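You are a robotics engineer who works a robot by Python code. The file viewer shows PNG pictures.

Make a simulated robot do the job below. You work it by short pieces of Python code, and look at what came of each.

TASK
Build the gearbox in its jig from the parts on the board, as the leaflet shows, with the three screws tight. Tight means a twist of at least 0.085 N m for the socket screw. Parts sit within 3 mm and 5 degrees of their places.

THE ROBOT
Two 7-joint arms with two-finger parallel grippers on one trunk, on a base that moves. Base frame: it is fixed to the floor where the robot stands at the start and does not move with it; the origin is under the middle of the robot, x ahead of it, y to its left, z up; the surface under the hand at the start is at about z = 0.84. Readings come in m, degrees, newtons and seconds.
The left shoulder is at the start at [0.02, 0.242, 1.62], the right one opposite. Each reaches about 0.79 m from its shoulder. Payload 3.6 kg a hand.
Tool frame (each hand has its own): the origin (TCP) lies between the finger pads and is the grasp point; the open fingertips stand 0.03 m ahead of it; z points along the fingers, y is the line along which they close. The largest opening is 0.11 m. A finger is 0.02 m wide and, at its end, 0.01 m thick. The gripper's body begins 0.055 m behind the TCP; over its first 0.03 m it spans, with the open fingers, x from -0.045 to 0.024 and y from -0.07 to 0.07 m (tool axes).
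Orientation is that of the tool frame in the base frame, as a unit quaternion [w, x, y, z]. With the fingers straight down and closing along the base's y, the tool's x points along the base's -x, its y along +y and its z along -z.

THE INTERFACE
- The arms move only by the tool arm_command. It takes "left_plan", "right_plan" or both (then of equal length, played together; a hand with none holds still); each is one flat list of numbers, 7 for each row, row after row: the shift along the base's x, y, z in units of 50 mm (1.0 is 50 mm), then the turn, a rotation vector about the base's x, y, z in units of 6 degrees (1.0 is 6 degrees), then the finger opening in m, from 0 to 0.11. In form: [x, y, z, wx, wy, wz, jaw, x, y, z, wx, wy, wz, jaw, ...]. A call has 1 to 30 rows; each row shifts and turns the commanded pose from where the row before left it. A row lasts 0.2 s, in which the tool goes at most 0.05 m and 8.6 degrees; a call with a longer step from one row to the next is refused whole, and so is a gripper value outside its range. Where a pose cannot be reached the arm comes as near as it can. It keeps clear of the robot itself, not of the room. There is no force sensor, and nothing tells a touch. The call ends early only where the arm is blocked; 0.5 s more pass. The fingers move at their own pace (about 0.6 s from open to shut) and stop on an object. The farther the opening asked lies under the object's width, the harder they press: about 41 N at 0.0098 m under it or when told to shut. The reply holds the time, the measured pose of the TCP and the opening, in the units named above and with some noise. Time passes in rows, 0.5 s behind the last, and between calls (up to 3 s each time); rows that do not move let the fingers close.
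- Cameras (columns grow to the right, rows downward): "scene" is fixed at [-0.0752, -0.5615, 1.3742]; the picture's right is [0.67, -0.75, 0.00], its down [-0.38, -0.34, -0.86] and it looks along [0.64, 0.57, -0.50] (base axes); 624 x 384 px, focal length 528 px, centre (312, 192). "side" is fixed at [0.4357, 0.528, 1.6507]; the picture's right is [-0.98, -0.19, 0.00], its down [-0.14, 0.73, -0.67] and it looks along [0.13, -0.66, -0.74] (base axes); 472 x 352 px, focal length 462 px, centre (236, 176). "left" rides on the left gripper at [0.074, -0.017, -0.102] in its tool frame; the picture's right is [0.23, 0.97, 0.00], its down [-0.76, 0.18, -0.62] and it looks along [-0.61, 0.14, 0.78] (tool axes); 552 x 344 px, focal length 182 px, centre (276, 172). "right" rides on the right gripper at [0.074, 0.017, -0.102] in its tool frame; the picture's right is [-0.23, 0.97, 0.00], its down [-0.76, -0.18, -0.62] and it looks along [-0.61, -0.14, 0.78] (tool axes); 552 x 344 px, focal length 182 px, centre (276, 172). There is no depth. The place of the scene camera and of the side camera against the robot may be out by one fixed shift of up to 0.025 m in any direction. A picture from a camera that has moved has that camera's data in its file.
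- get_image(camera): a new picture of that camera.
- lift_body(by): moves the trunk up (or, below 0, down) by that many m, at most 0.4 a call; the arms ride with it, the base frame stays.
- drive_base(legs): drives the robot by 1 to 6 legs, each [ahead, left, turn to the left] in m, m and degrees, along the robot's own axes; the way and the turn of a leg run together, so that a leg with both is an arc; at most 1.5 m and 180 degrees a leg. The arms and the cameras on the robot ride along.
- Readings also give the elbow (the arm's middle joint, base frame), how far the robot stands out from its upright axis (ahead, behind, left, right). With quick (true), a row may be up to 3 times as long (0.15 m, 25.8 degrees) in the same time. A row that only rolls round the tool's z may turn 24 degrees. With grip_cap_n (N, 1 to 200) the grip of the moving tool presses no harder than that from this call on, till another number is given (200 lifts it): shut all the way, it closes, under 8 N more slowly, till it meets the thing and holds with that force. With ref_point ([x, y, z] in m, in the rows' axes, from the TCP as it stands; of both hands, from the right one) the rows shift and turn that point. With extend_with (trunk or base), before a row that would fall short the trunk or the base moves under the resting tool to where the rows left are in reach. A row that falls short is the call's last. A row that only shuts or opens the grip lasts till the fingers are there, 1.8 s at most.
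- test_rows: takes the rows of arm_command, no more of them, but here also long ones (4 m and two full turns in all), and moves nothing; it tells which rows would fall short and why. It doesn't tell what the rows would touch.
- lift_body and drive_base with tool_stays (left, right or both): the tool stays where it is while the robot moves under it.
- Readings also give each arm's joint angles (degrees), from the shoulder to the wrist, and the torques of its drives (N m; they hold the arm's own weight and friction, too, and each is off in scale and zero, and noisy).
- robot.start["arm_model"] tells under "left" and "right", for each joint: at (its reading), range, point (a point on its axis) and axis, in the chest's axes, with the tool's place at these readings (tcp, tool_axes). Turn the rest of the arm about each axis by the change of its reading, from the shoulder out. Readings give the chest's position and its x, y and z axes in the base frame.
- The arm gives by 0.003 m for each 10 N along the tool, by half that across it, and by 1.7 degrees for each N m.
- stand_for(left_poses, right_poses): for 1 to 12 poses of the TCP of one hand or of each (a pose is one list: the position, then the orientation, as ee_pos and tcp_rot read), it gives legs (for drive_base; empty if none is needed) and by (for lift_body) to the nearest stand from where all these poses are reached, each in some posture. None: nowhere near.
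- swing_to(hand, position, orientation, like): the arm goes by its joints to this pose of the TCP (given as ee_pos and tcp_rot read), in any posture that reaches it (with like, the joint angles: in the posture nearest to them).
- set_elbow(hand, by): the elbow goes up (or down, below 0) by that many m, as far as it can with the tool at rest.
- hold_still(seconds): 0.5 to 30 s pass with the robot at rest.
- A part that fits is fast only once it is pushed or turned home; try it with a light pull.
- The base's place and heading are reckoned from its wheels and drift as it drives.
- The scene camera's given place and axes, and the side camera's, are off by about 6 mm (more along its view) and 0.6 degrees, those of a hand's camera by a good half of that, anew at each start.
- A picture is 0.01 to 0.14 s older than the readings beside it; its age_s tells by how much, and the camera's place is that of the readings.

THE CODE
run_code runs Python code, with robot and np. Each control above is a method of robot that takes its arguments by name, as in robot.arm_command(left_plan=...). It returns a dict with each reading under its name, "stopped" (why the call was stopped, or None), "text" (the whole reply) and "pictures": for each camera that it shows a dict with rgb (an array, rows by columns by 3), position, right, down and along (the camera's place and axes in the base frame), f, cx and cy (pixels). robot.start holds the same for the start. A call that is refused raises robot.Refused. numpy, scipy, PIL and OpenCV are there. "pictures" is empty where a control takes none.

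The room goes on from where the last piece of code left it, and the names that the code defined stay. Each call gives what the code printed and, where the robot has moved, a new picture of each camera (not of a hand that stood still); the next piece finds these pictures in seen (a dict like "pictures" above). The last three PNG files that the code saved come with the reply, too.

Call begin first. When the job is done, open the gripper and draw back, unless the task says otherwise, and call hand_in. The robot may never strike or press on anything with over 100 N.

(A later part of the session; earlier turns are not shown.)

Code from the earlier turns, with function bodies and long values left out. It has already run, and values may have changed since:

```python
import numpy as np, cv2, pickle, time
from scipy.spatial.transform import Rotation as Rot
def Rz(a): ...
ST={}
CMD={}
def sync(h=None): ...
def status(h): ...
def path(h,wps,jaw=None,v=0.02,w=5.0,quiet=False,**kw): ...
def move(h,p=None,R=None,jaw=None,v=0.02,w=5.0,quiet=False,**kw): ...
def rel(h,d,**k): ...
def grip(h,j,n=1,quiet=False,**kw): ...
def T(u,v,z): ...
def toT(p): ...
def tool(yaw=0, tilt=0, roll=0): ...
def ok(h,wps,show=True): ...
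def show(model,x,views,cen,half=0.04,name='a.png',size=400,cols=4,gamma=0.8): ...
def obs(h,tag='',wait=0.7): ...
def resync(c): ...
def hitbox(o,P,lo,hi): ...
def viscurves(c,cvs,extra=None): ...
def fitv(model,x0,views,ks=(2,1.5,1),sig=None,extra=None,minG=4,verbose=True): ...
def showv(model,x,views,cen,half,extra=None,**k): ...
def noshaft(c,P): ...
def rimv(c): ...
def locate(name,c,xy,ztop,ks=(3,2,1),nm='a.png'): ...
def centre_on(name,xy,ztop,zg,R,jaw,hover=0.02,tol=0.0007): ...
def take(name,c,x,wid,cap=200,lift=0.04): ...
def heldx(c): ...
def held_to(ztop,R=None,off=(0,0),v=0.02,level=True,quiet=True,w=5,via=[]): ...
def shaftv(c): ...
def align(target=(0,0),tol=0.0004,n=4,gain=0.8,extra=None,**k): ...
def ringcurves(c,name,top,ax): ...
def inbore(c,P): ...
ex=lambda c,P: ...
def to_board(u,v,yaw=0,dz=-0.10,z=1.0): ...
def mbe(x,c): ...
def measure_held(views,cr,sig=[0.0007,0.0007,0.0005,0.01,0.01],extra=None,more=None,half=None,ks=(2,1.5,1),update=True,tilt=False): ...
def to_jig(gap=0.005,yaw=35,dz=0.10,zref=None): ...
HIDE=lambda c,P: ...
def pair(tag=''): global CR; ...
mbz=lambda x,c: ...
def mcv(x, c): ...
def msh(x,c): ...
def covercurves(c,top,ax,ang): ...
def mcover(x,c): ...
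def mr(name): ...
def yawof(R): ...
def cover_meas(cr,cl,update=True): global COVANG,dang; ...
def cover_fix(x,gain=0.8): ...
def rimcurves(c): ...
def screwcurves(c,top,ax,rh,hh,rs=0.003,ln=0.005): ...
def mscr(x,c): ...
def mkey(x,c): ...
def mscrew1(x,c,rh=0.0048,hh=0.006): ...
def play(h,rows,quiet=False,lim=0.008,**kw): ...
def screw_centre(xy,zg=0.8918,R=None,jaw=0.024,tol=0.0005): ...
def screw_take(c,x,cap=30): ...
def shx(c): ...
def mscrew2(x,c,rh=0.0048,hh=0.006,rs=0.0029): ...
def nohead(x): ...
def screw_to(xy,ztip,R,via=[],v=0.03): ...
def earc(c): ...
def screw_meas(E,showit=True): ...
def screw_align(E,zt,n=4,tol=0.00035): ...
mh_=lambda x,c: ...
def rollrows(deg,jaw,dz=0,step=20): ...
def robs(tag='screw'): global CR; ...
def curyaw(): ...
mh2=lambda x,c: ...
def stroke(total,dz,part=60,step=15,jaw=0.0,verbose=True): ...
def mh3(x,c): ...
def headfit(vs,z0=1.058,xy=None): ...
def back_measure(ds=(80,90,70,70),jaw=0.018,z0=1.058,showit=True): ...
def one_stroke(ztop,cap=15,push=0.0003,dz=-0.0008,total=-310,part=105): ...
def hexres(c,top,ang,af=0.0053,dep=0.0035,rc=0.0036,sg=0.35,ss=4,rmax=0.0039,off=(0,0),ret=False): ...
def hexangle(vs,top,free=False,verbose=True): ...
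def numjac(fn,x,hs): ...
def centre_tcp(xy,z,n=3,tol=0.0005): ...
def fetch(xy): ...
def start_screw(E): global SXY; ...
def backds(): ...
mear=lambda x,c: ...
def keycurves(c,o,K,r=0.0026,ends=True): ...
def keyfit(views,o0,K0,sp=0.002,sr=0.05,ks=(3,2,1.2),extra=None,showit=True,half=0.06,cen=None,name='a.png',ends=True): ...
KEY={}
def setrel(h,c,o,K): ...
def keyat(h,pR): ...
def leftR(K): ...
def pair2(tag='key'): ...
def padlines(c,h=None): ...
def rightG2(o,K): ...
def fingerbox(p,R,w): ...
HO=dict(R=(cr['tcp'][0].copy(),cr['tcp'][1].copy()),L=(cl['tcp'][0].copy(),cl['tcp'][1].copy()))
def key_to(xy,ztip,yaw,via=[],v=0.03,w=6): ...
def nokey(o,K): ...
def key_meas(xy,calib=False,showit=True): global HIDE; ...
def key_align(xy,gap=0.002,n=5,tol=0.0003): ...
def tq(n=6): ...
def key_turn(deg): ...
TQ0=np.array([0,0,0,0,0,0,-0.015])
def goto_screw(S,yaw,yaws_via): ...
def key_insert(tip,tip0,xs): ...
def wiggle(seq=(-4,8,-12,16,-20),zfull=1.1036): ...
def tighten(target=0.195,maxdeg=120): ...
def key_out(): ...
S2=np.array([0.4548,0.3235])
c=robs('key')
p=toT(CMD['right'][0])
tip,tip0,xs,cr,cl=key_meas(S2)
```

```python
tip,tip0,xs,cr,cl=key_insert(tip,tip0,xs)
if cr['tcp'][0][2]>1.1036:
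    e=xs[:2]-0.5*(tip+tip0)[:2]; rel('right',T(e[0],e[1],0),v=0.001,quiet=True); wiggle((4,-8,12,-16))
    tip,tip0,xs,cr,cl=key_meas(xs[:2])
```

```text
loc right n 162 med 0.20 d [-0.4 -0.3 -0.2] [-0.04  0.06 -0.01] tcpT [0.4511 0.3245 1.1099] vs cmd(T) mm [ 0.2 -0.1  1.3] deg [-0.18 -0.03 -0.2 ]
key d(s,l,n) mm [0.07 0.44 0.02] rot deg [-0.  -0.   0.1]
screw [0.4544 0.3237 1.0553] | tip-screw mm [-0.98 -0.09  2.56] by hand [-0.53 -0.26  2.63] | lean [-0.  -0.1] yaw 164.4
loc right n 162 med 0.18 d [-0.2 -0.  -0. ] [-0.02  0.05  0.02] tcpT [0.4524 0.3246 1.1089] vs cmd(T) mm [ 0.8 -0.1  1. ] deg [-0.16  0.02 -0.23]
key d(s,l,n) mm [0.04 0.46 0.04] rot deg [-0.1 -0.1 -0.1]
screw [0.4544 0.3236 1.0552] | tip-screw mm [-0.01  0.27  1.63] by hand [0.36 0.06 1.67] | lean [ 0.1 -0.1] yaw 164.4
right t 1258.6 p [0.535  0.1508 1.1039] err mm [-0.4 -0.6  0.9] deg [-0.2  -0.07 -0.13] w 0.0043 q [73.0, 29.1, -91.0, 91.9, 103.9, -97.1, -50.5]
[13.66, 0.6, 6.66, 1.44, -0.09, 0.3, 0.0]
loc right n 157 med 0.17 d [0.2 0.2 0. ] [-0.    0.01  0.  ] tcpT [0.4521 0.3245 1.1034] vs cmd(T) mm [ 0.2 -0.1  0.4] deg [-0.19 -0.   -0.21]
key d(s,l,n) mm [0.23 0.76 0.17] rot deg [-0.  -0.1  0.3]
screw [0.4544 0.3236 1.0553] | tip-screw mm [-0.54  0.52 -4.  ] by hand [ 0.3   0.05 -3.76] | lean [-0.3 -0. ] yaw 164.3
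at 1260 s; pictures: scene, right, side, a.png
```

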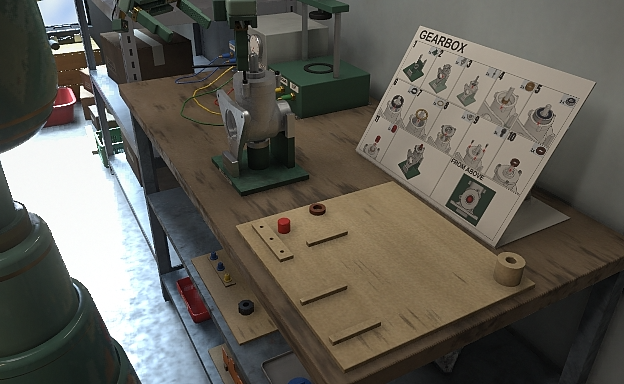

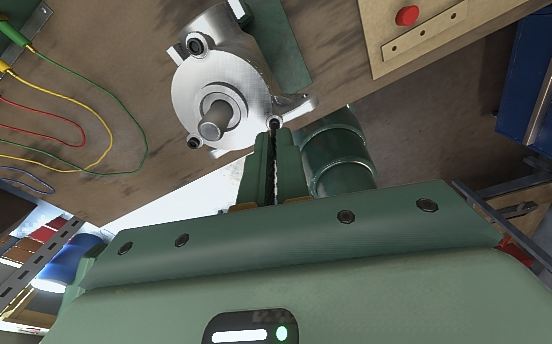

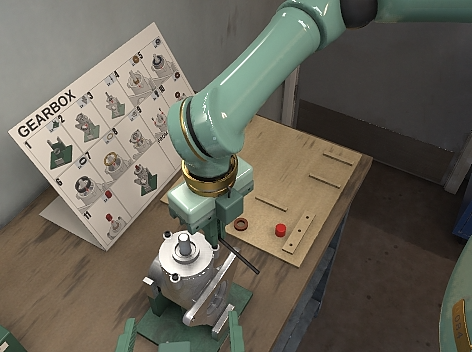

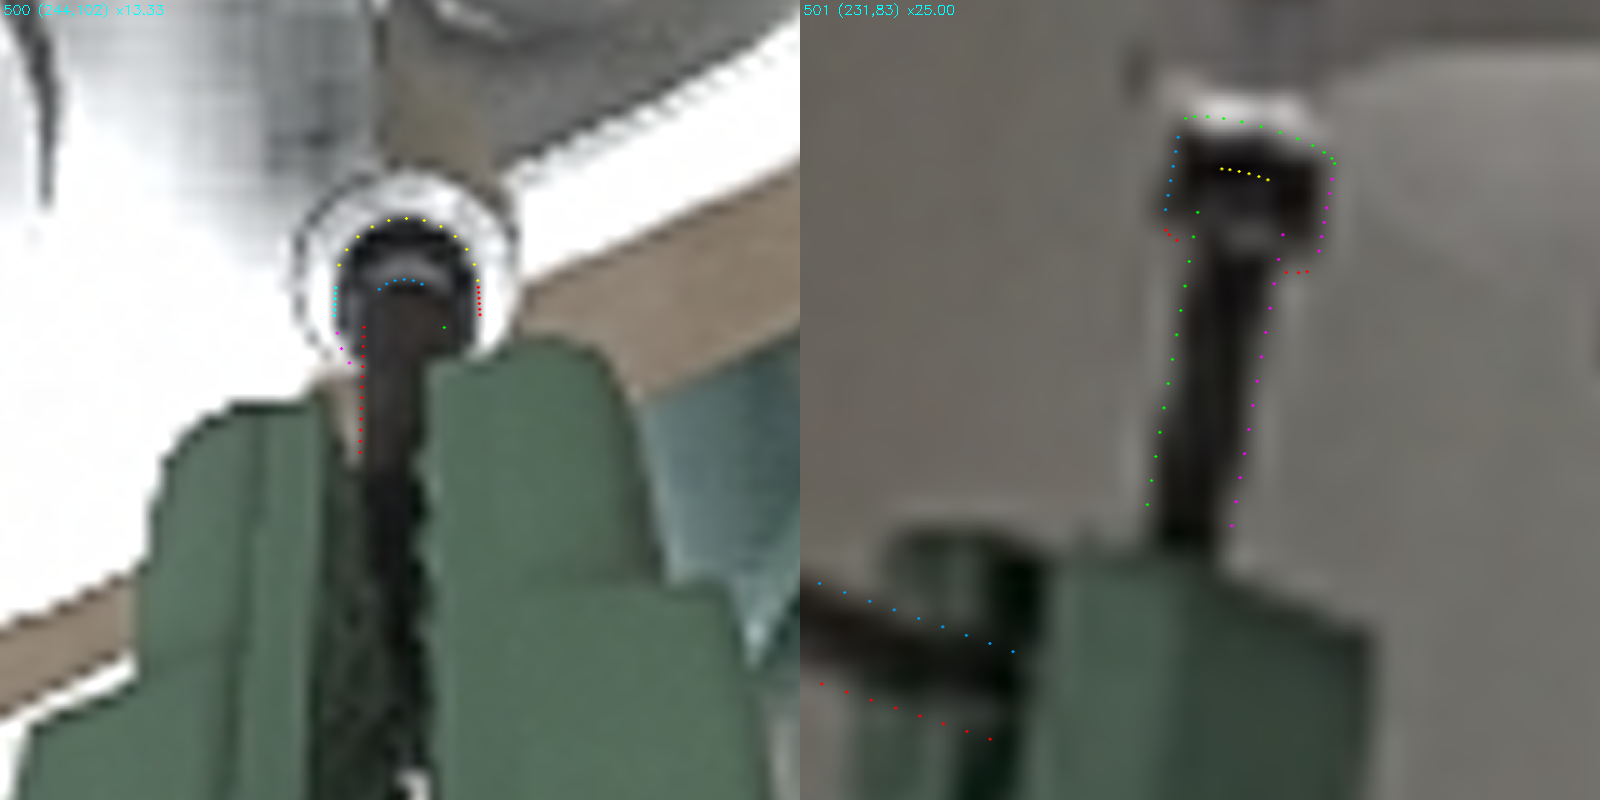

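```python
def tighten(target=0.195,maxdeg=120,step=10):
    tot=0; out=[]
    while tot+step<=maxdeg:
        key_turn(-step); tot+=step; t,_=tq(4); d=t[6]-TQ0[6]
        print('turned',tot,'q7',ST['right_joint angles'][6],'twist %.3f'%d,'others',t[:6].round(2),'w',ST['right_grip_width']); out.append((tot,d))
        if len(out)>1 and 0.5*(d+out[-2][1])>target or d>target+0.04: break
        if d>0.13: step=5
    return out
rel('right',[0,0,-0.0008],v=0.001,quiet=True)
o3=tighten(0.195,85,5)
tip,tip0,xs,cr,cl=key_meas(xs[:2])
```

```text
turned 5 q7 -45.9 twist 0.015 others [13.77  0.25  6.22  1.27 -0.16  0.16] w 0.0043
turned 10 q7 -40.9 twist 0.040 others [13.89  0.26  6.58  1.44 -0.15  0.16] w 0.0043
turned 15 q7 -36.1 twist 0.122 others [14.08  0.1   6.6   1.09 -0.19  0.2 ] w 0.0043
turned 20 q7 -31.2 twist 0.105 others [14.19  0.08  6.64  0.97 -0.22  0.2 ] w 0.0043
turned 25 q7 -26.4 twist 0.155 others [13.34  0.13  6.08  1.12 -0.15  0.34] w 0.0044
turned 30 q7 -21.2 twist 0.133 others [13.91  0.07  6.44  1.07 -0.09  0.18] w 0.0044
turned 35 q7 -16.6 twist 0.117 others [13.84  0.19  6.41  1.16 -0.12  0.27] w 0.0044
turned 40 q7 -11.6 twist 0.152 others [13.89  0.04  6.48  1.22 -0.08  0.24] w 0.0044
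turned 45 q7 -6.9 twist 0.165 others [14.06  0.25  6.35  1.07 -0.11  0.27] w 0.0044
turned 50 q7 -1.8 twist 0.190 others [14.02  0.1   6.4   1.21 -0.04  0.26] w 0.0044
turned 55 q7 3.3 twist 0.220 others [13.74 -0.3   6.47  1.47  0.12  0.38] w 0.0045
loc right n 127 med 0.18 d [-0.6 -0.3  0.6] [-0.03  0.04  0.04] tcpT [0.4533 0.3271 1.1028] vs cmd(T) mm [-0.5  0.4  0.6] deg [-0.07 -0.29  0.14]
key d(s,l,n) mm [-0.15 -0.51 -0.31] rot deg [-0.3 -0.  -1.5]
screw [0.4547 0.3237 1.0553] | tip-screw mm [ 0.4  -1.04 -4.31] by hand [ 0.21  0.35 -4.47] | lean [ 0.8 -1.4] yaw 109.9
at 1292 s; pictures: scene, right, side, a.png
```

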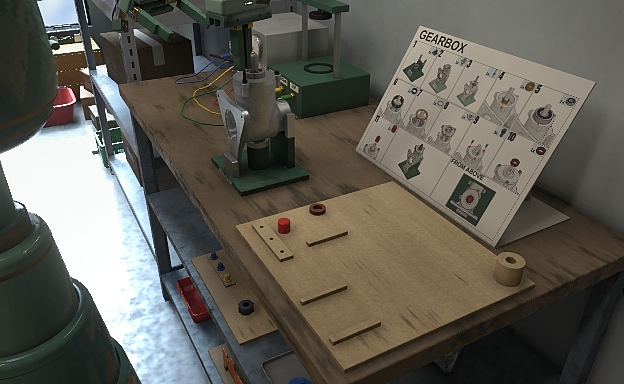

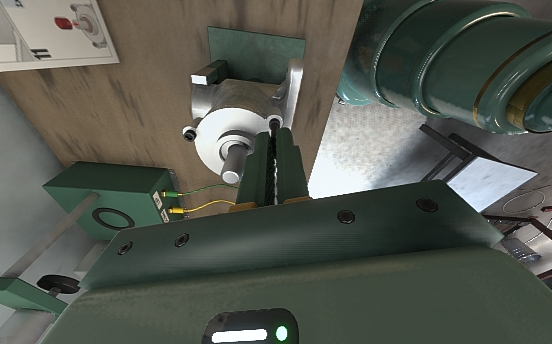

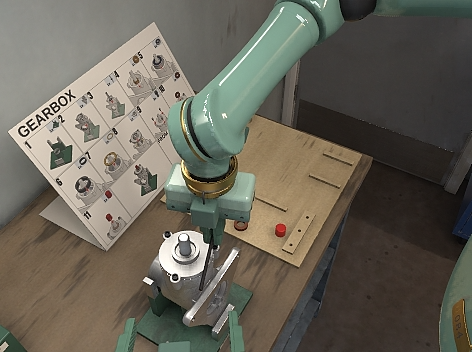

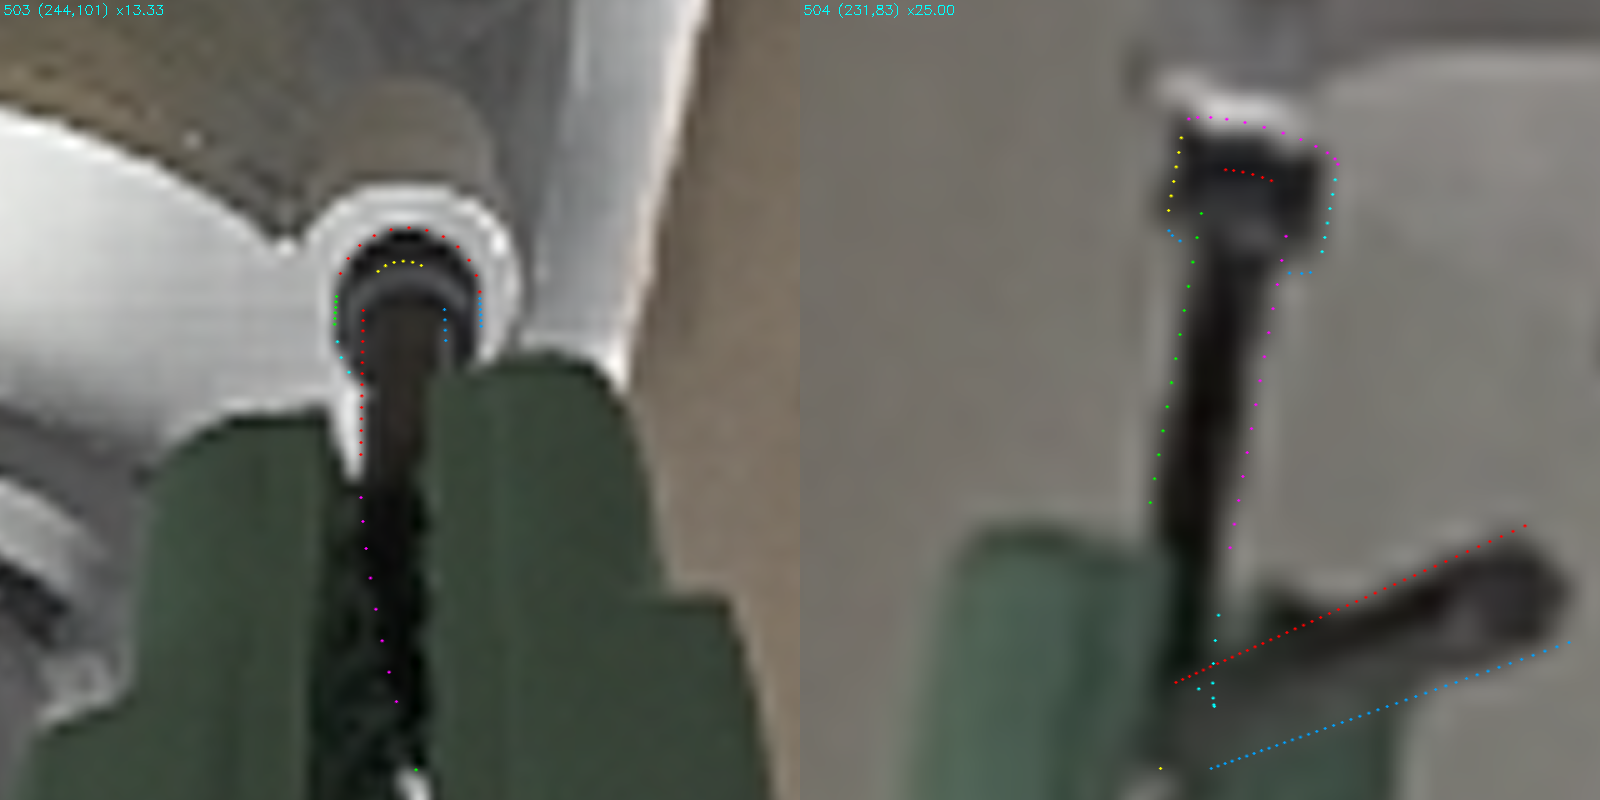

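```python
key_out()
c=robs('key'); CMD['right']=(c['tcp'][0].copy(),CMD['right'][1]); p=toT(CMD['right'][0])
S0=np.array([0.5290,0.3430])
key_to(S0,1.069,56.5,via=[(T(p[0],p[1],1.16),None),(T(0.49,0.315,1.16),tool(70,0)),(T(0.53,0.345,1.16),tool(56.5,0))],v=0.02,w=7); status('right')
tip,tip0,xs,cr,cl=key_meas(S0,calib=True); h=hexangle([cr],T(*xs))
```

```text
eased raw -0.030
right t 1295.5 p [0.5365 0.153  1.1161] err mm [-1.2  0.3 -0.1] deg [ 0.02  0.03 -0.2 ] w 0.0044 q [77.0, 29.4, -94.4, 93.0, 105.8, -94.5, 0.5]
free raw -0.007
right t 1301.4 p [0.6178 0.1437 1.1196] err mm [ 1.2 -0.6 -1.4] deg [-0.04  0.33 -0.35] w 0.0044 q [82.2, 21.0, -99.4, 69.6, 112.9, -89.6, 40.1]
loc right n 221 med 0.09 d [-0.2 -0.1  0.5] [-0.01 -0.04  0.01] tcpT [0.5318 0.3452 1.1203] vs cmd(T) mm [ 1.2 -0.3 -0.8] deg [-0.15  0.26 -0.35]
key d(s,l,n) mm [ 0.55 -0.46 -0.15] rot deg [ 0.  -0.1 -0.2]
right corner in tool mm [ 3.7   0.15 19.06] s [0.012 0.001 1.   ] l [-1.    -0.     0.012]
screw [0.5289 0.343  1.0552] | tip-screw mm [ 0.05 -0.92 12.65] by hand [ 0.44 -0.51 13.2 ] | lean [-0.3 -0.3] yaw 56.1
hex angle 25.3 [(np.float64(0.147), np.float64(25.3)), (np.float64(0.147), np.float64(24.8)), (np.float64(0.147), np.float64(24.8))]
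at 1303 s; pictures: scene, right, side, a.png
```

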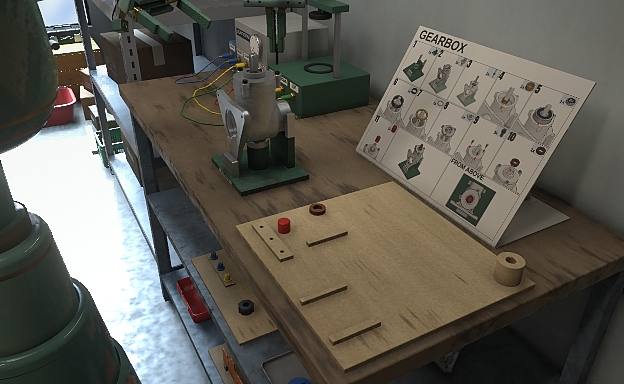

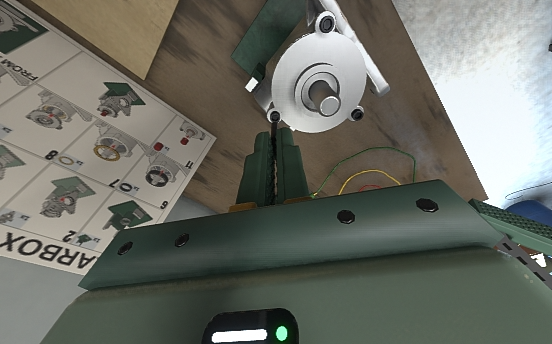

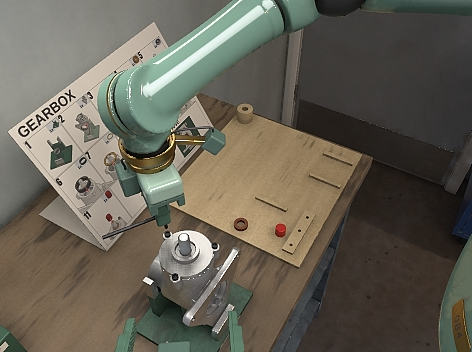

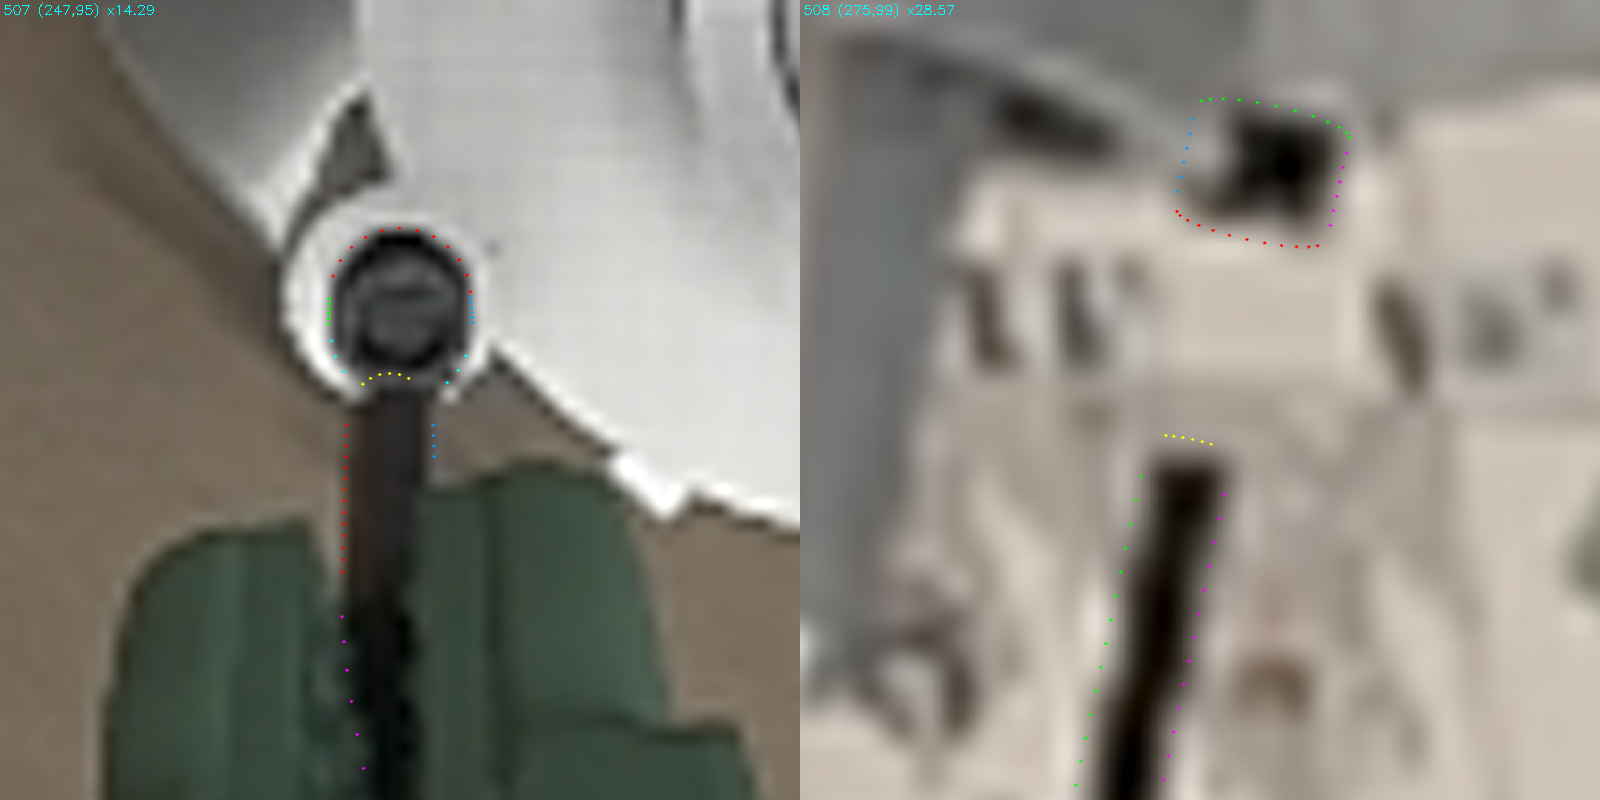

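```python
KEY['right']=(np.array([0.0034,0.0001,0.0187]),KEY['right'][1])
tip,tip0,xs,cr,cl=key_insert(tip,tip0,xs)
inside=cr['tcp'][0][2]<1.1037
if not inside:
    e=xs[:2]-0.5*(tip+tip0)[:2]; rel('right',T(e[0],e[1],0),v=0.001,quiet=True); inside=wiggle((4,-8,12,-16))
if inside:
    for k in range(9):
        key_turn(-2); t,_=tq(3); d=t[6]-TQ0[6]; print('yaw %.1f twist %.3f'%(curyaw(),d))
        if d>0.16: break
```

```text
loc right n 215 med 0.09 d [-0.1 -0.1 -0.1] [-0.04 -0.03  0.04] tcpT [0.5312 0.3463 1.1107] vs cmd(T) mm [ 0.8  0.  -0.7] deg [-0.13  0.21 -0.32]
key d(s,l,n) mm [-0.05 -0.07 -0.06] rot deg [ 0.  -0.1 -0.5]
screw [0.5289 0.3431 1.0552] | tip-screw mm [-0.27  0.18  3.51] by hand [-0.06  0.47  3.45] | lean [-0.5 -0.8] yaw 56.2
loc right n 216 med 0.08 d [-0.4  0.   0.2] [-0.03 -0.01  0.02] tcpT [0.5319 0.3466 1.1093] vs cmd(T) mm [ 1.4  0.6 -0.6] deg [-0.14  0.26 -0.35]
key d(s,l,n) mm [ 0.39 -0.2  -0.06] rot deg [ 0.   0.  -0.1]
screw [0.5289 0.3432 1.0552] | tip-screw mm [0.16 0.39 1.51] by hand [0.37 0.56 1.89] | lean [-0.4 -0.4] yaw 56.1
loc right n 215 med 0.09 d [-0.2 -0.8 -0.2] [-0.02 -0.04  0.02] tcpT [0.5316 0.346  1.1096] vs cmd(T) mm [ 1.3  0.3 -0.3] deg [-0.15  0.22 -0.33]
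key d(s,l,n) mm [ 0.25 -0.26 -0.08] rot deg [ 0.  -0.  -0.3]
screw [0.529  0.3431 1.0552] | tip-screw mm [-0.02 -0.35  2.15] by hand [ 0.29 -0.04  2.39] | lean [-0.4 -0.6] yaw 56.1
right t 1310.4 p [0.6169 0.144  1.1058] err mm [-0.5 -0.4  2.6] deg [-0.07  0.07 -0.35] w 0.0044 q [80.5, 20.3, -99.3, 68.2, 111.1, -88.1, 39.0]
[14.76, 0.05, 5.11, 1.15, 0.37, 0.13, -0.03]
loc right n 215 med 0.09 d [-0.5 -0.9 -0.2] [ 0.02  0.06 -0.  ] tcpT [0.5308 0.3458 1.1039] vs cmd(T) mm [-0.5 -0.1  0.7] deg [-0.13 -0.02 -0.31]
key d(s,l,n) mm [0.41 0.45 0.12] rot deg [ 0.  -0.  -0.2]
screw [0.529  0.3432 1.0553] | tip-screw mm [ 0.19 -0.16 -3.51] by hand [-0.11 -0.33 -3.1 ] | lean [-0.1 -0.5] yaw 56.2
turn 4 yaw 60.5 z 1.1041 [16.7, 1.03, 6.09, 0.36, -0.18, -0.22, -0.02]
turn -8 yaw 52.5 z 1.1042 [15.44, -0.2, 5.87, 1.09, 0.57, 0.17, 0.14]
turn 12 yaw 64.5 z 1.1035 [17.26, -1.24, 6.78, 0.76, 0.26, 0.29, 0.01]
yaw 62.5 twist 0.025
yaw 60.5 twist 0.038
yaw 58.5 twist -0.015
yaw 56.5 twist 0.012
yaw 54.5 twist 0.045
yaw 52.5 twist 0.135
yaw 50.5 twist 0.238
at 1330 s; pictures: scene, right, side, a.png
```

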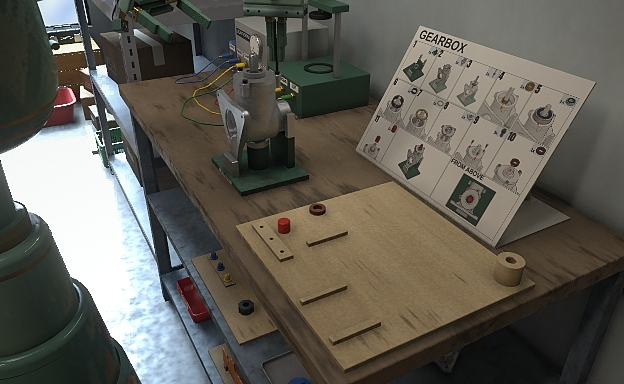

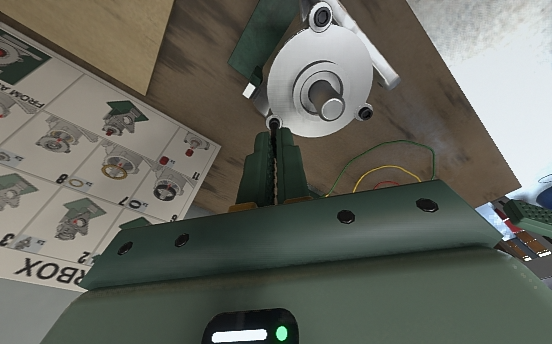

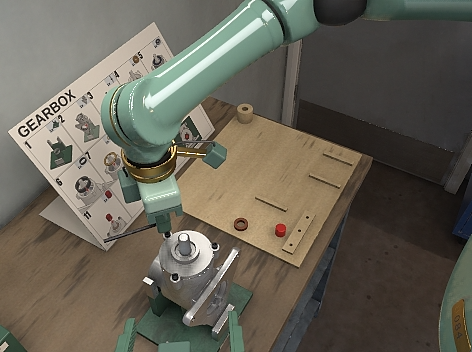

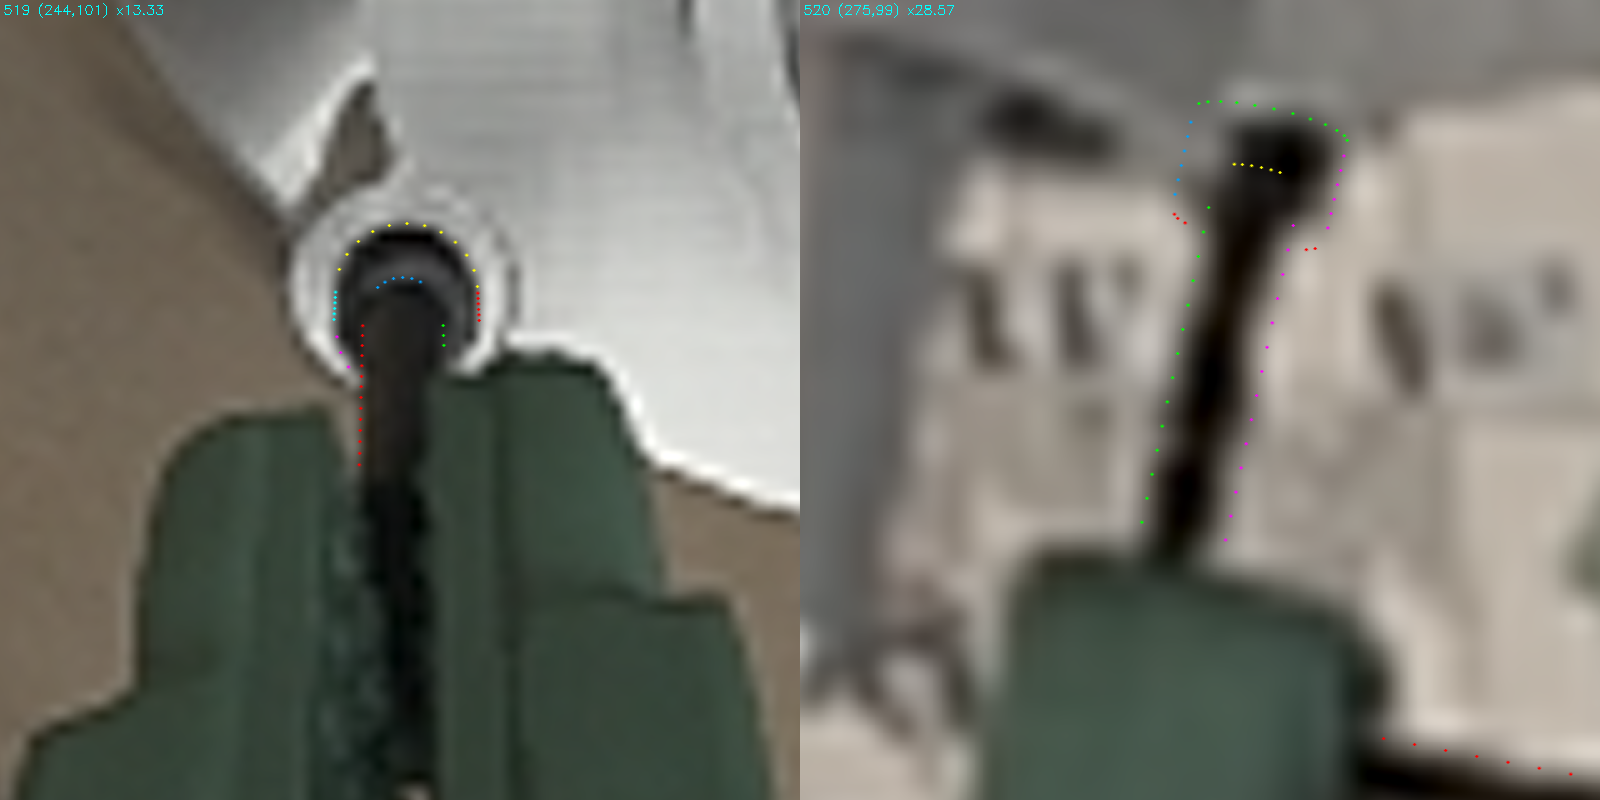

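```python
key_turn(3); key_out()
c=robs('key'); CMD['right']=(c['tcp'][0].copy(),CMD['right'][1]); p=toT(CMD['right'][0])
wp=[(T(p[0],p[1],1.17),None),(T(0.53,0.27,1.17),tool(65,0)),(T(0.48,0.19,1.16),tool(100,10)),HO['R']]
assert ok('right',wp); path('right',wp,v=0.025,w=6)
c=obs('right','key'); resync(c); o,K=keyat('right',c['tcp'])
sync('left'); RL=leftR(K); print(Rot.from_matrix(HO['L'][1].T@RL).as_rotvec(degrees=True))
wp=[(T(0.35,0.47,1.15),tool(-55,64)),(o+K[:,1]*0.19,RL),(o+K[:,1]*0.135,RL)]
assert ok('left',wp); path('left',wp,jaw=0.022,v=0.02,w=6)
cr,cl=pair2()
o,K=keyfit([cl],*keyat('right',cr['tcp']),sp=[0.0015,0.0007,0.002],sr=0.006,ks=(4,3,2,1.2),half=0.05); setrel('left',cl,o,K)
```

```text
eased raw 0.015
right t 1333.7 p [0.6163 0.1452 1.1177] err mm [-1.1  0.5  0.5] deg [ 0.07 -0.   -0.51] w 0.0044 q [81.1, 21.2, -97.9, 70.0, 111.6, -90.0, 39.6]
free raw 0.000
right t 1340.4 p [0.4688 0.0199 1.1292] err mm [ 0.8 -0.7 -0.1] deg [ 0.21  0.38 -0.38] w 0.0044 q [67.9, 62.3, -85.4, 107.4, 117.9, -81.0, -40.7]
loc right n 171 med 0.19 d [0.1 0.6 0.1] [ 0.02 -0.02 -0.01] tcpT [0.4346 0.1794 1.1299] vs cmd(T) mm [1.6 0.7 0.6] deg [-0.04  0.32 -0.47]
[ 0.7674 -0.2997 -0.4577]
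left t 1344.4 p [0.4363 0.1442 1.1584] err mm [-1.2 -2.5 -0.1] deg [ 0.24 -0.22  0.02] w 0.0219 q [16.7, 6.8, -47.9, 107.6, 61.5, -56.7, -12.8]
loc right n 162 med 0.31 d [-0.2  0.4  0.1] [0.03 0.03 0.01] tcpT [0.4339 0.179  1.1292] vs cmd(T) mm [-0.7 -0.4 -0.7] deg [ 0.03 -0.01 -0.05]
loc left n 0 med 0.00 d [0. 0. 0.] [0. 0. 0.] tcpT [0.3612 0.2844 1.1584] vs cmd(T) mm [-0.2 -2.5 -0.2] deg [ 0.28 -0.08  0.04]
key d(s,l,n) mm [-0.6  -1.09 -0.86] rot deg [-0.6  0.1 -0.6]
left corner in tool mm [  0.16  -0.43 134.37] s [ 1.    -0.004  0.013] l [ 0.013 -0.008 -1.   ]
at 1345 s; pictures: scene, right, left, side, a.png
```

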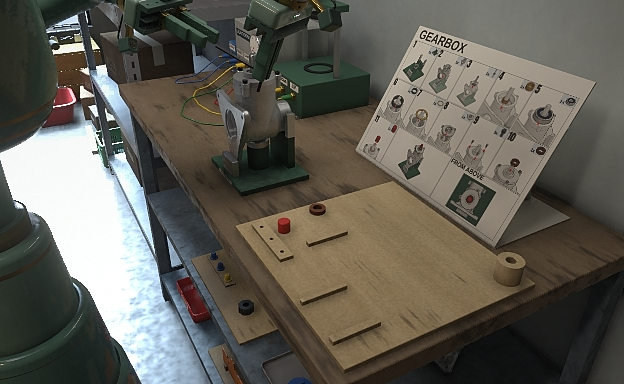

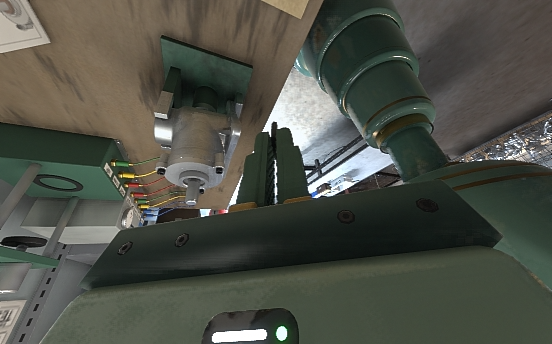

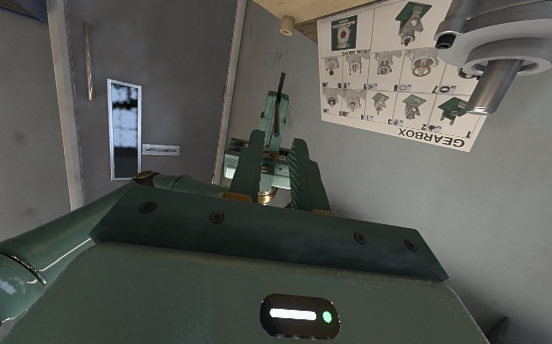

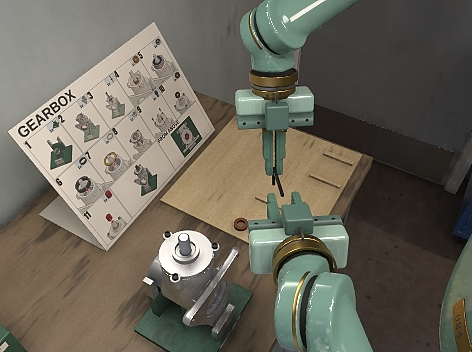

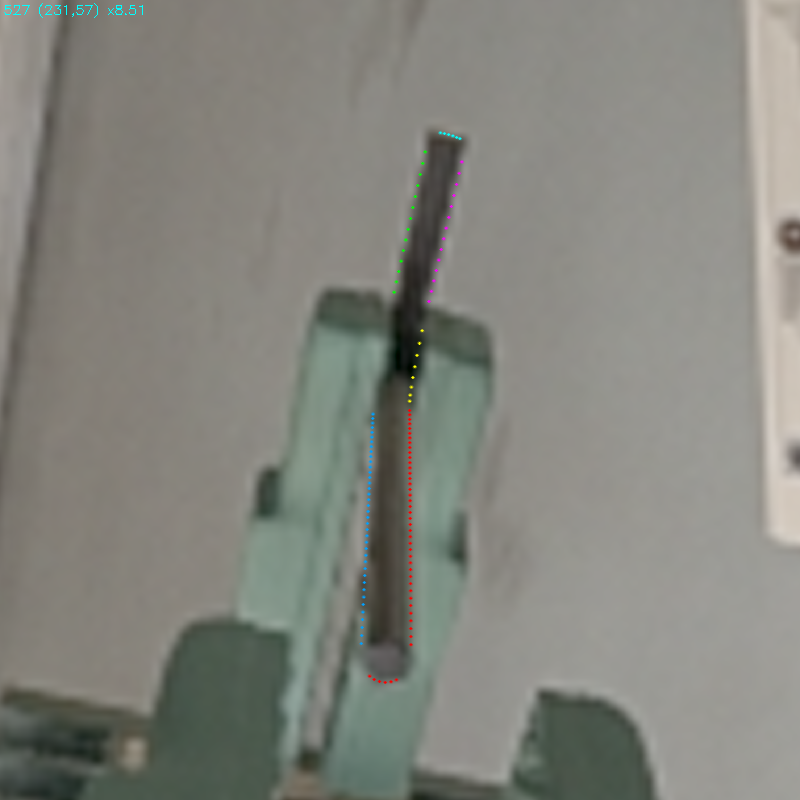

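```python
RLc=CMD['left'][1]
def lerr(): return KEY['left'][0]+KEY['left'][1][:,1]*0.08-np.array([0,0,0.0185])
rel('left',RLc@lerr(),v=0.006,quiet=True)
for it in range(3):
    cr,cl=pair2(); o,K=keyfit([cl],*keyat('right',cr['tcp']),sp=[0.0015,0.0007,0.002],sr=0.006,ks=(4,3,2,1.2),half=0.05); setrel('left',cl,o,K)
    e=lerr(); print('err',(e*1000).round(1))
    if (abs(e[1])<0.0008 and np.abs(e).max()<0.0025) or it==2: break
    rel('left',RLc@e*0.8,v=0.002,quiet=True)
assert abs(e[1])<0.0013 and np.abs(e).max()<0.003
grip('left',0.0,3,grip_cap_n=200); print(ST['left_grip_width'],ST['right_grip_width'])
cr,cl=pair2(); show(None,None,[cl],o+K[:,1]*0.04,0.05,size=800,name='b.png');
```

```text
loc right n 158 med 0.27 d [-0.2  0.4  0.2] [0.03 0.03 0.01] tcpT [0.4339 0.1789 1.1292] vs cmd(T) mm [-0.7 -0.5 -0.7] deg [ 0.03 -0.02 -0.05]
loc left n 0 med 0.00 d [0. 0. 0.] [0. 0. 0.] tcpT [0.3793 0.2563 1.1445] vs cmd(T) mm [ 0.2 -2.4 -0.4] deg [ 0.27 -0.07  0.1 ]
key d(s,l,n) mm [-0.24 -1.27  0.15] rot deg [-0.5  0.3 -0.6]
left corner in tool mm [-0.73  1.28 98.48] s [ 1.    -0.007  0.014] l [ 0.014 -0.006 -1.   ]
err [ 0.4  0.8 -0. ]
loc right n 166 med 0.31 d [-0.1  0.4  0.3] [0.04 0.03 0.02] tcpT [0.434  0.1788 1.1293] vs cmd(T) mm [-0.7 -0.5 -0.6] deg [ 0.04 -0.01 -0.05]
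loc left n 0 med 0.00 d [0. 0. 0.] [0. 0. 0.] tcpT [0.3804 0.2566 1.1442] vs cmd(T) mm [ 0.8 -2.6 -0.4] deg [0.38 0.01 0.11]
key d(s,l,n) mm [-0.14 -1.14  0.16] rot deg [-0.8  0.7 -0.7]
left corner in tool mm [-1.14  0.28 97.93] s [ 1.    -0.015  0.017] l [ 0.017 -0.01  -1.   ]
err [ 0.2 -0.5 -0.6]
left t 1349.5 p [0.4443 0.1116 1.1438] err mm [-0.8 -2.9 -0.8] deg [ 0.39 -0.17  0.18] w 0.0038 q [17.4, 1.4, -49.0, 100.1, 59.1, -54.0, -16.0]
0.0038 0.0044
loc right n 158 med 0.33 d [0.1 0.2 0.6] [ 0.04 -0.02 -0.03] tcpT [0.4344 0.1791 1.1297] vs cmd(T) mm [-0.2 -0.3 -0.2] deg [-0.09 -0.11  0.27]
loc left n 0 med 0.00 d [0. 0. 0.] [0. 0. 0.] tcpT [0.3796 0.2561 1.1443] vs cmd(T) mm [-0.  -3.1 -0.3] deg [ 0.31 -0.17  0.23]
at 1350 s; pictures: scene, left, side, a.png, b.png
```

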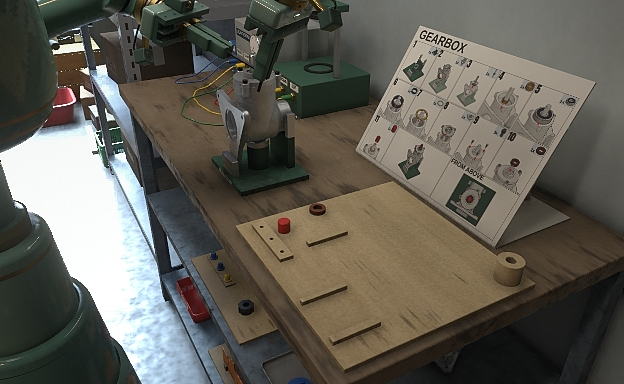

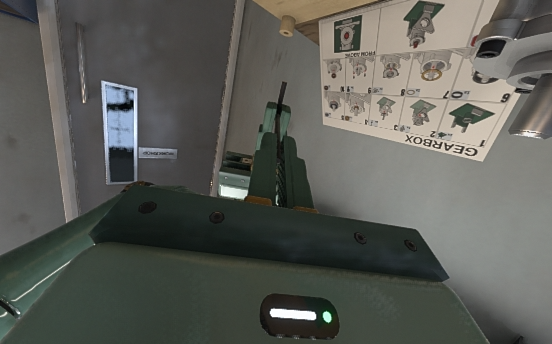

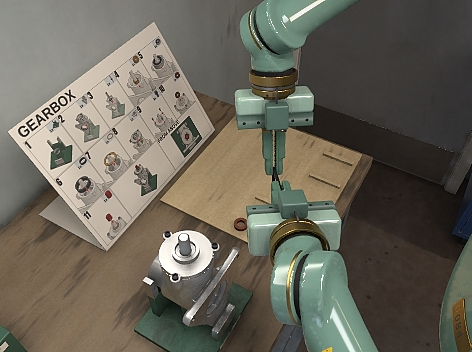

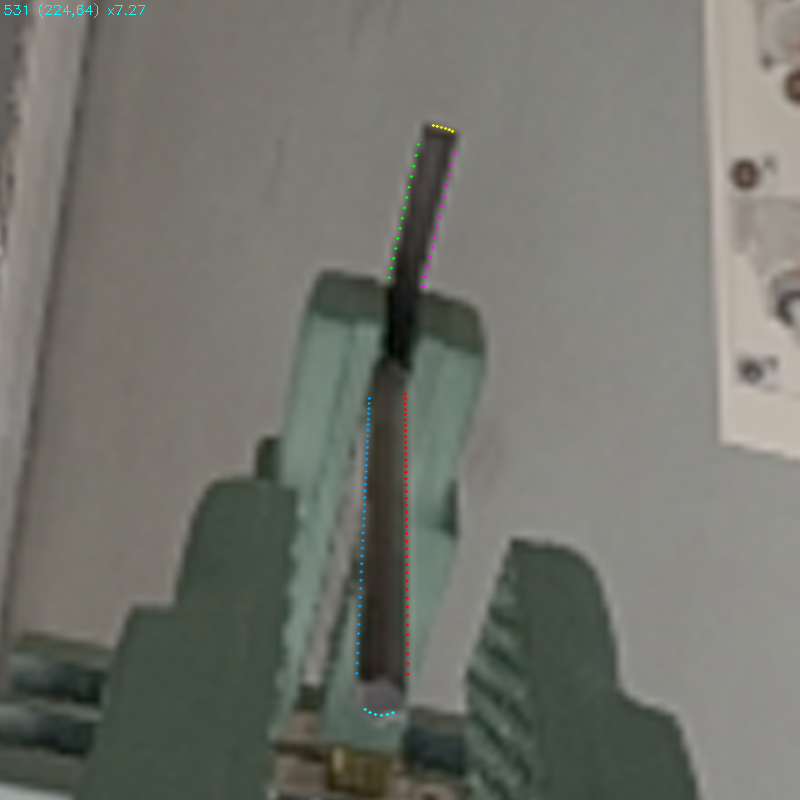

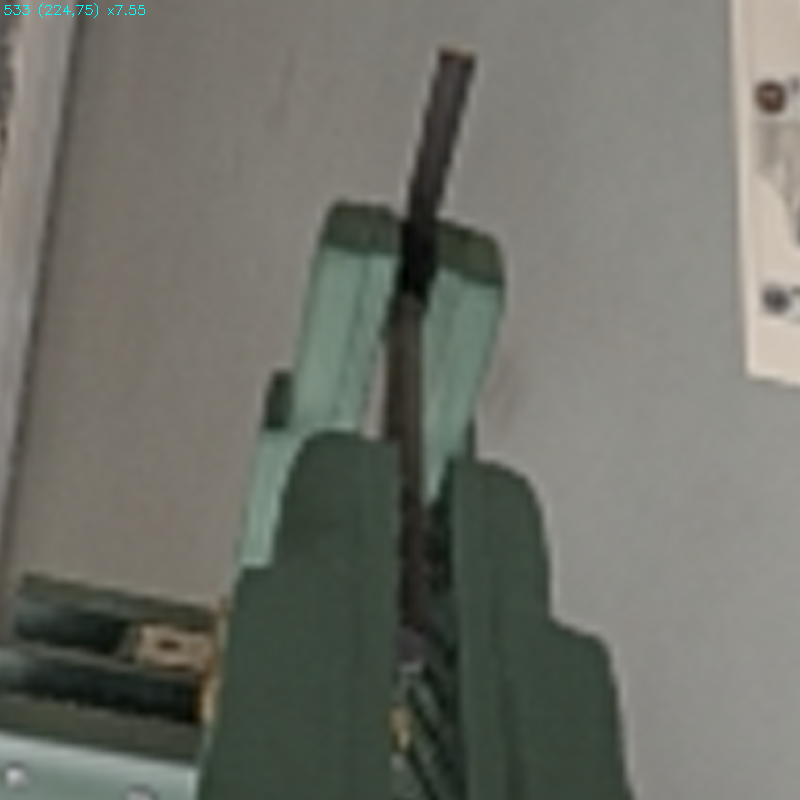

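```python
grip('right',0.018,3,quiet=True); resync(cr); sync('left')
rel('right',-CMD['right'][1][:,2]*0.04,v=0.008,quiet=True)
RL2=CMD['left'][1]@Rz(100); assert ok('left',[(None,RL2)]); move('left',None,RL2,w=8)
cr,cl=pair2(); resync(cr)
o,K=keyfit([cr,cl],*keyat('left',cl['tcp']),sp=0.001,sr=[0.02,0.03,0.02],ks=(4,3,2,1.2)); setrel('left',cl,o,K); setrel('right',cr,o,K)
G1=np.array([0.044,0,0.0225])
def rightG1(o,K):
    zt=-(np.cos(np.radians(10))*K[:,2]+np.sin(np.radians(10))*K[:,0]); R=np.c_[-K[:,1],np.cross(zt,-K[:,1]),zt]; return o-R@G1,R
p,R=rightG1(o,K); print(Rot.from_matrix(R@CMD['right'][1].T).as_rotvec(degrees=True))
move('right',p-R[:,2]*0.022,R,v=0.012)
cr,cl=pair2(); o,K=keyfit([cr,cl],*keyat('left',cl['tcp']),sp=0.001,sr=[0.02,0.03,0.02],ks=(3,2,1.2)); setrel('right',cr,o,K)
```

```text
left t 1355.7 p [0.4455 0.1134 1.1441] err mm [1.2 1.9 0.2] deg [ 0.37  0.2  -0.04] w 0.0038 q [39.4, 13.3, -74.5, 100.3, 48.1, -33.2, -89.5]
loc right n 161 med 0.24 d [0.3 0.5 0.7] [ 0.07 -0.04  0.02] tcpT [0.4424 0.1679 1.1668] vs cmd(T) mm [-0.6  0.4 -0.2] deg [-0.    0.01 -0.  ]
loc left n 160 med 0.26 d [ 1.1 -0.3  0.7] [-0.07 -0.07  0.  ] tcpT [0.3812 0.2581 1.1458] vs cmd(T) mm [1.4 2.  1.9] deg [ 0.25  0.42 -0.05]
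key d(s,l,n) mm [0.42 1.06 0.17] rot deg [-0.1  0.1  0.1]
left corner in tool mm [-0.7   0.43 96.88] s [ 1.    -0.016  0.015] l [ 0.015 -0.012 -1.   ]
right corner in tool mm [ 2.74 -0.34 58.72] s [ 0.017 -0.987 -0.158] l [-1.    -0.018  0.007]
[-0.7016  1.0891 -0.6519]
right t 1357.6 p [0.462  0.0507 1.1671] err mm [-1.7  0.4 -1.1] deg [ 0.15 -0.43  0.2 ] w 0.0182 q [74.9, 60.6, -87.3, 113.0, 120.8, -85.0, -30.3]
loc right n 100 med 0.28 d [-0.2 -0.2  0.2] [-0.01  0.02 -0.01] tcpT [0.4177 0.2044 1.1673] vs cmd(T) mm [-1.2 -0.8 -0.9] deg [ 0.21 -0.31  0.12]
loc left n 162 med 0.23 d [ 1.9 -0.1  0.6] [-0.07 -0.15  0.01] tcpT [0.381  0.2572 1.1453] vs cmd(T) mm [1.2 1.2 1.4] deg [ 0.28  0.39 -0.03]
key d(s,l,n) mm [ 0.23 -0.29  0.31] rot deg [-0.6  0.8 -0. ]
right corner in tool mm [44.75 -0.56 43.63] s [ 0.004 -0.988 -0.155] l [-1.    -0.006  0.01 ]
at 1358 s; pictures: scene, right, left, side, a.png
```

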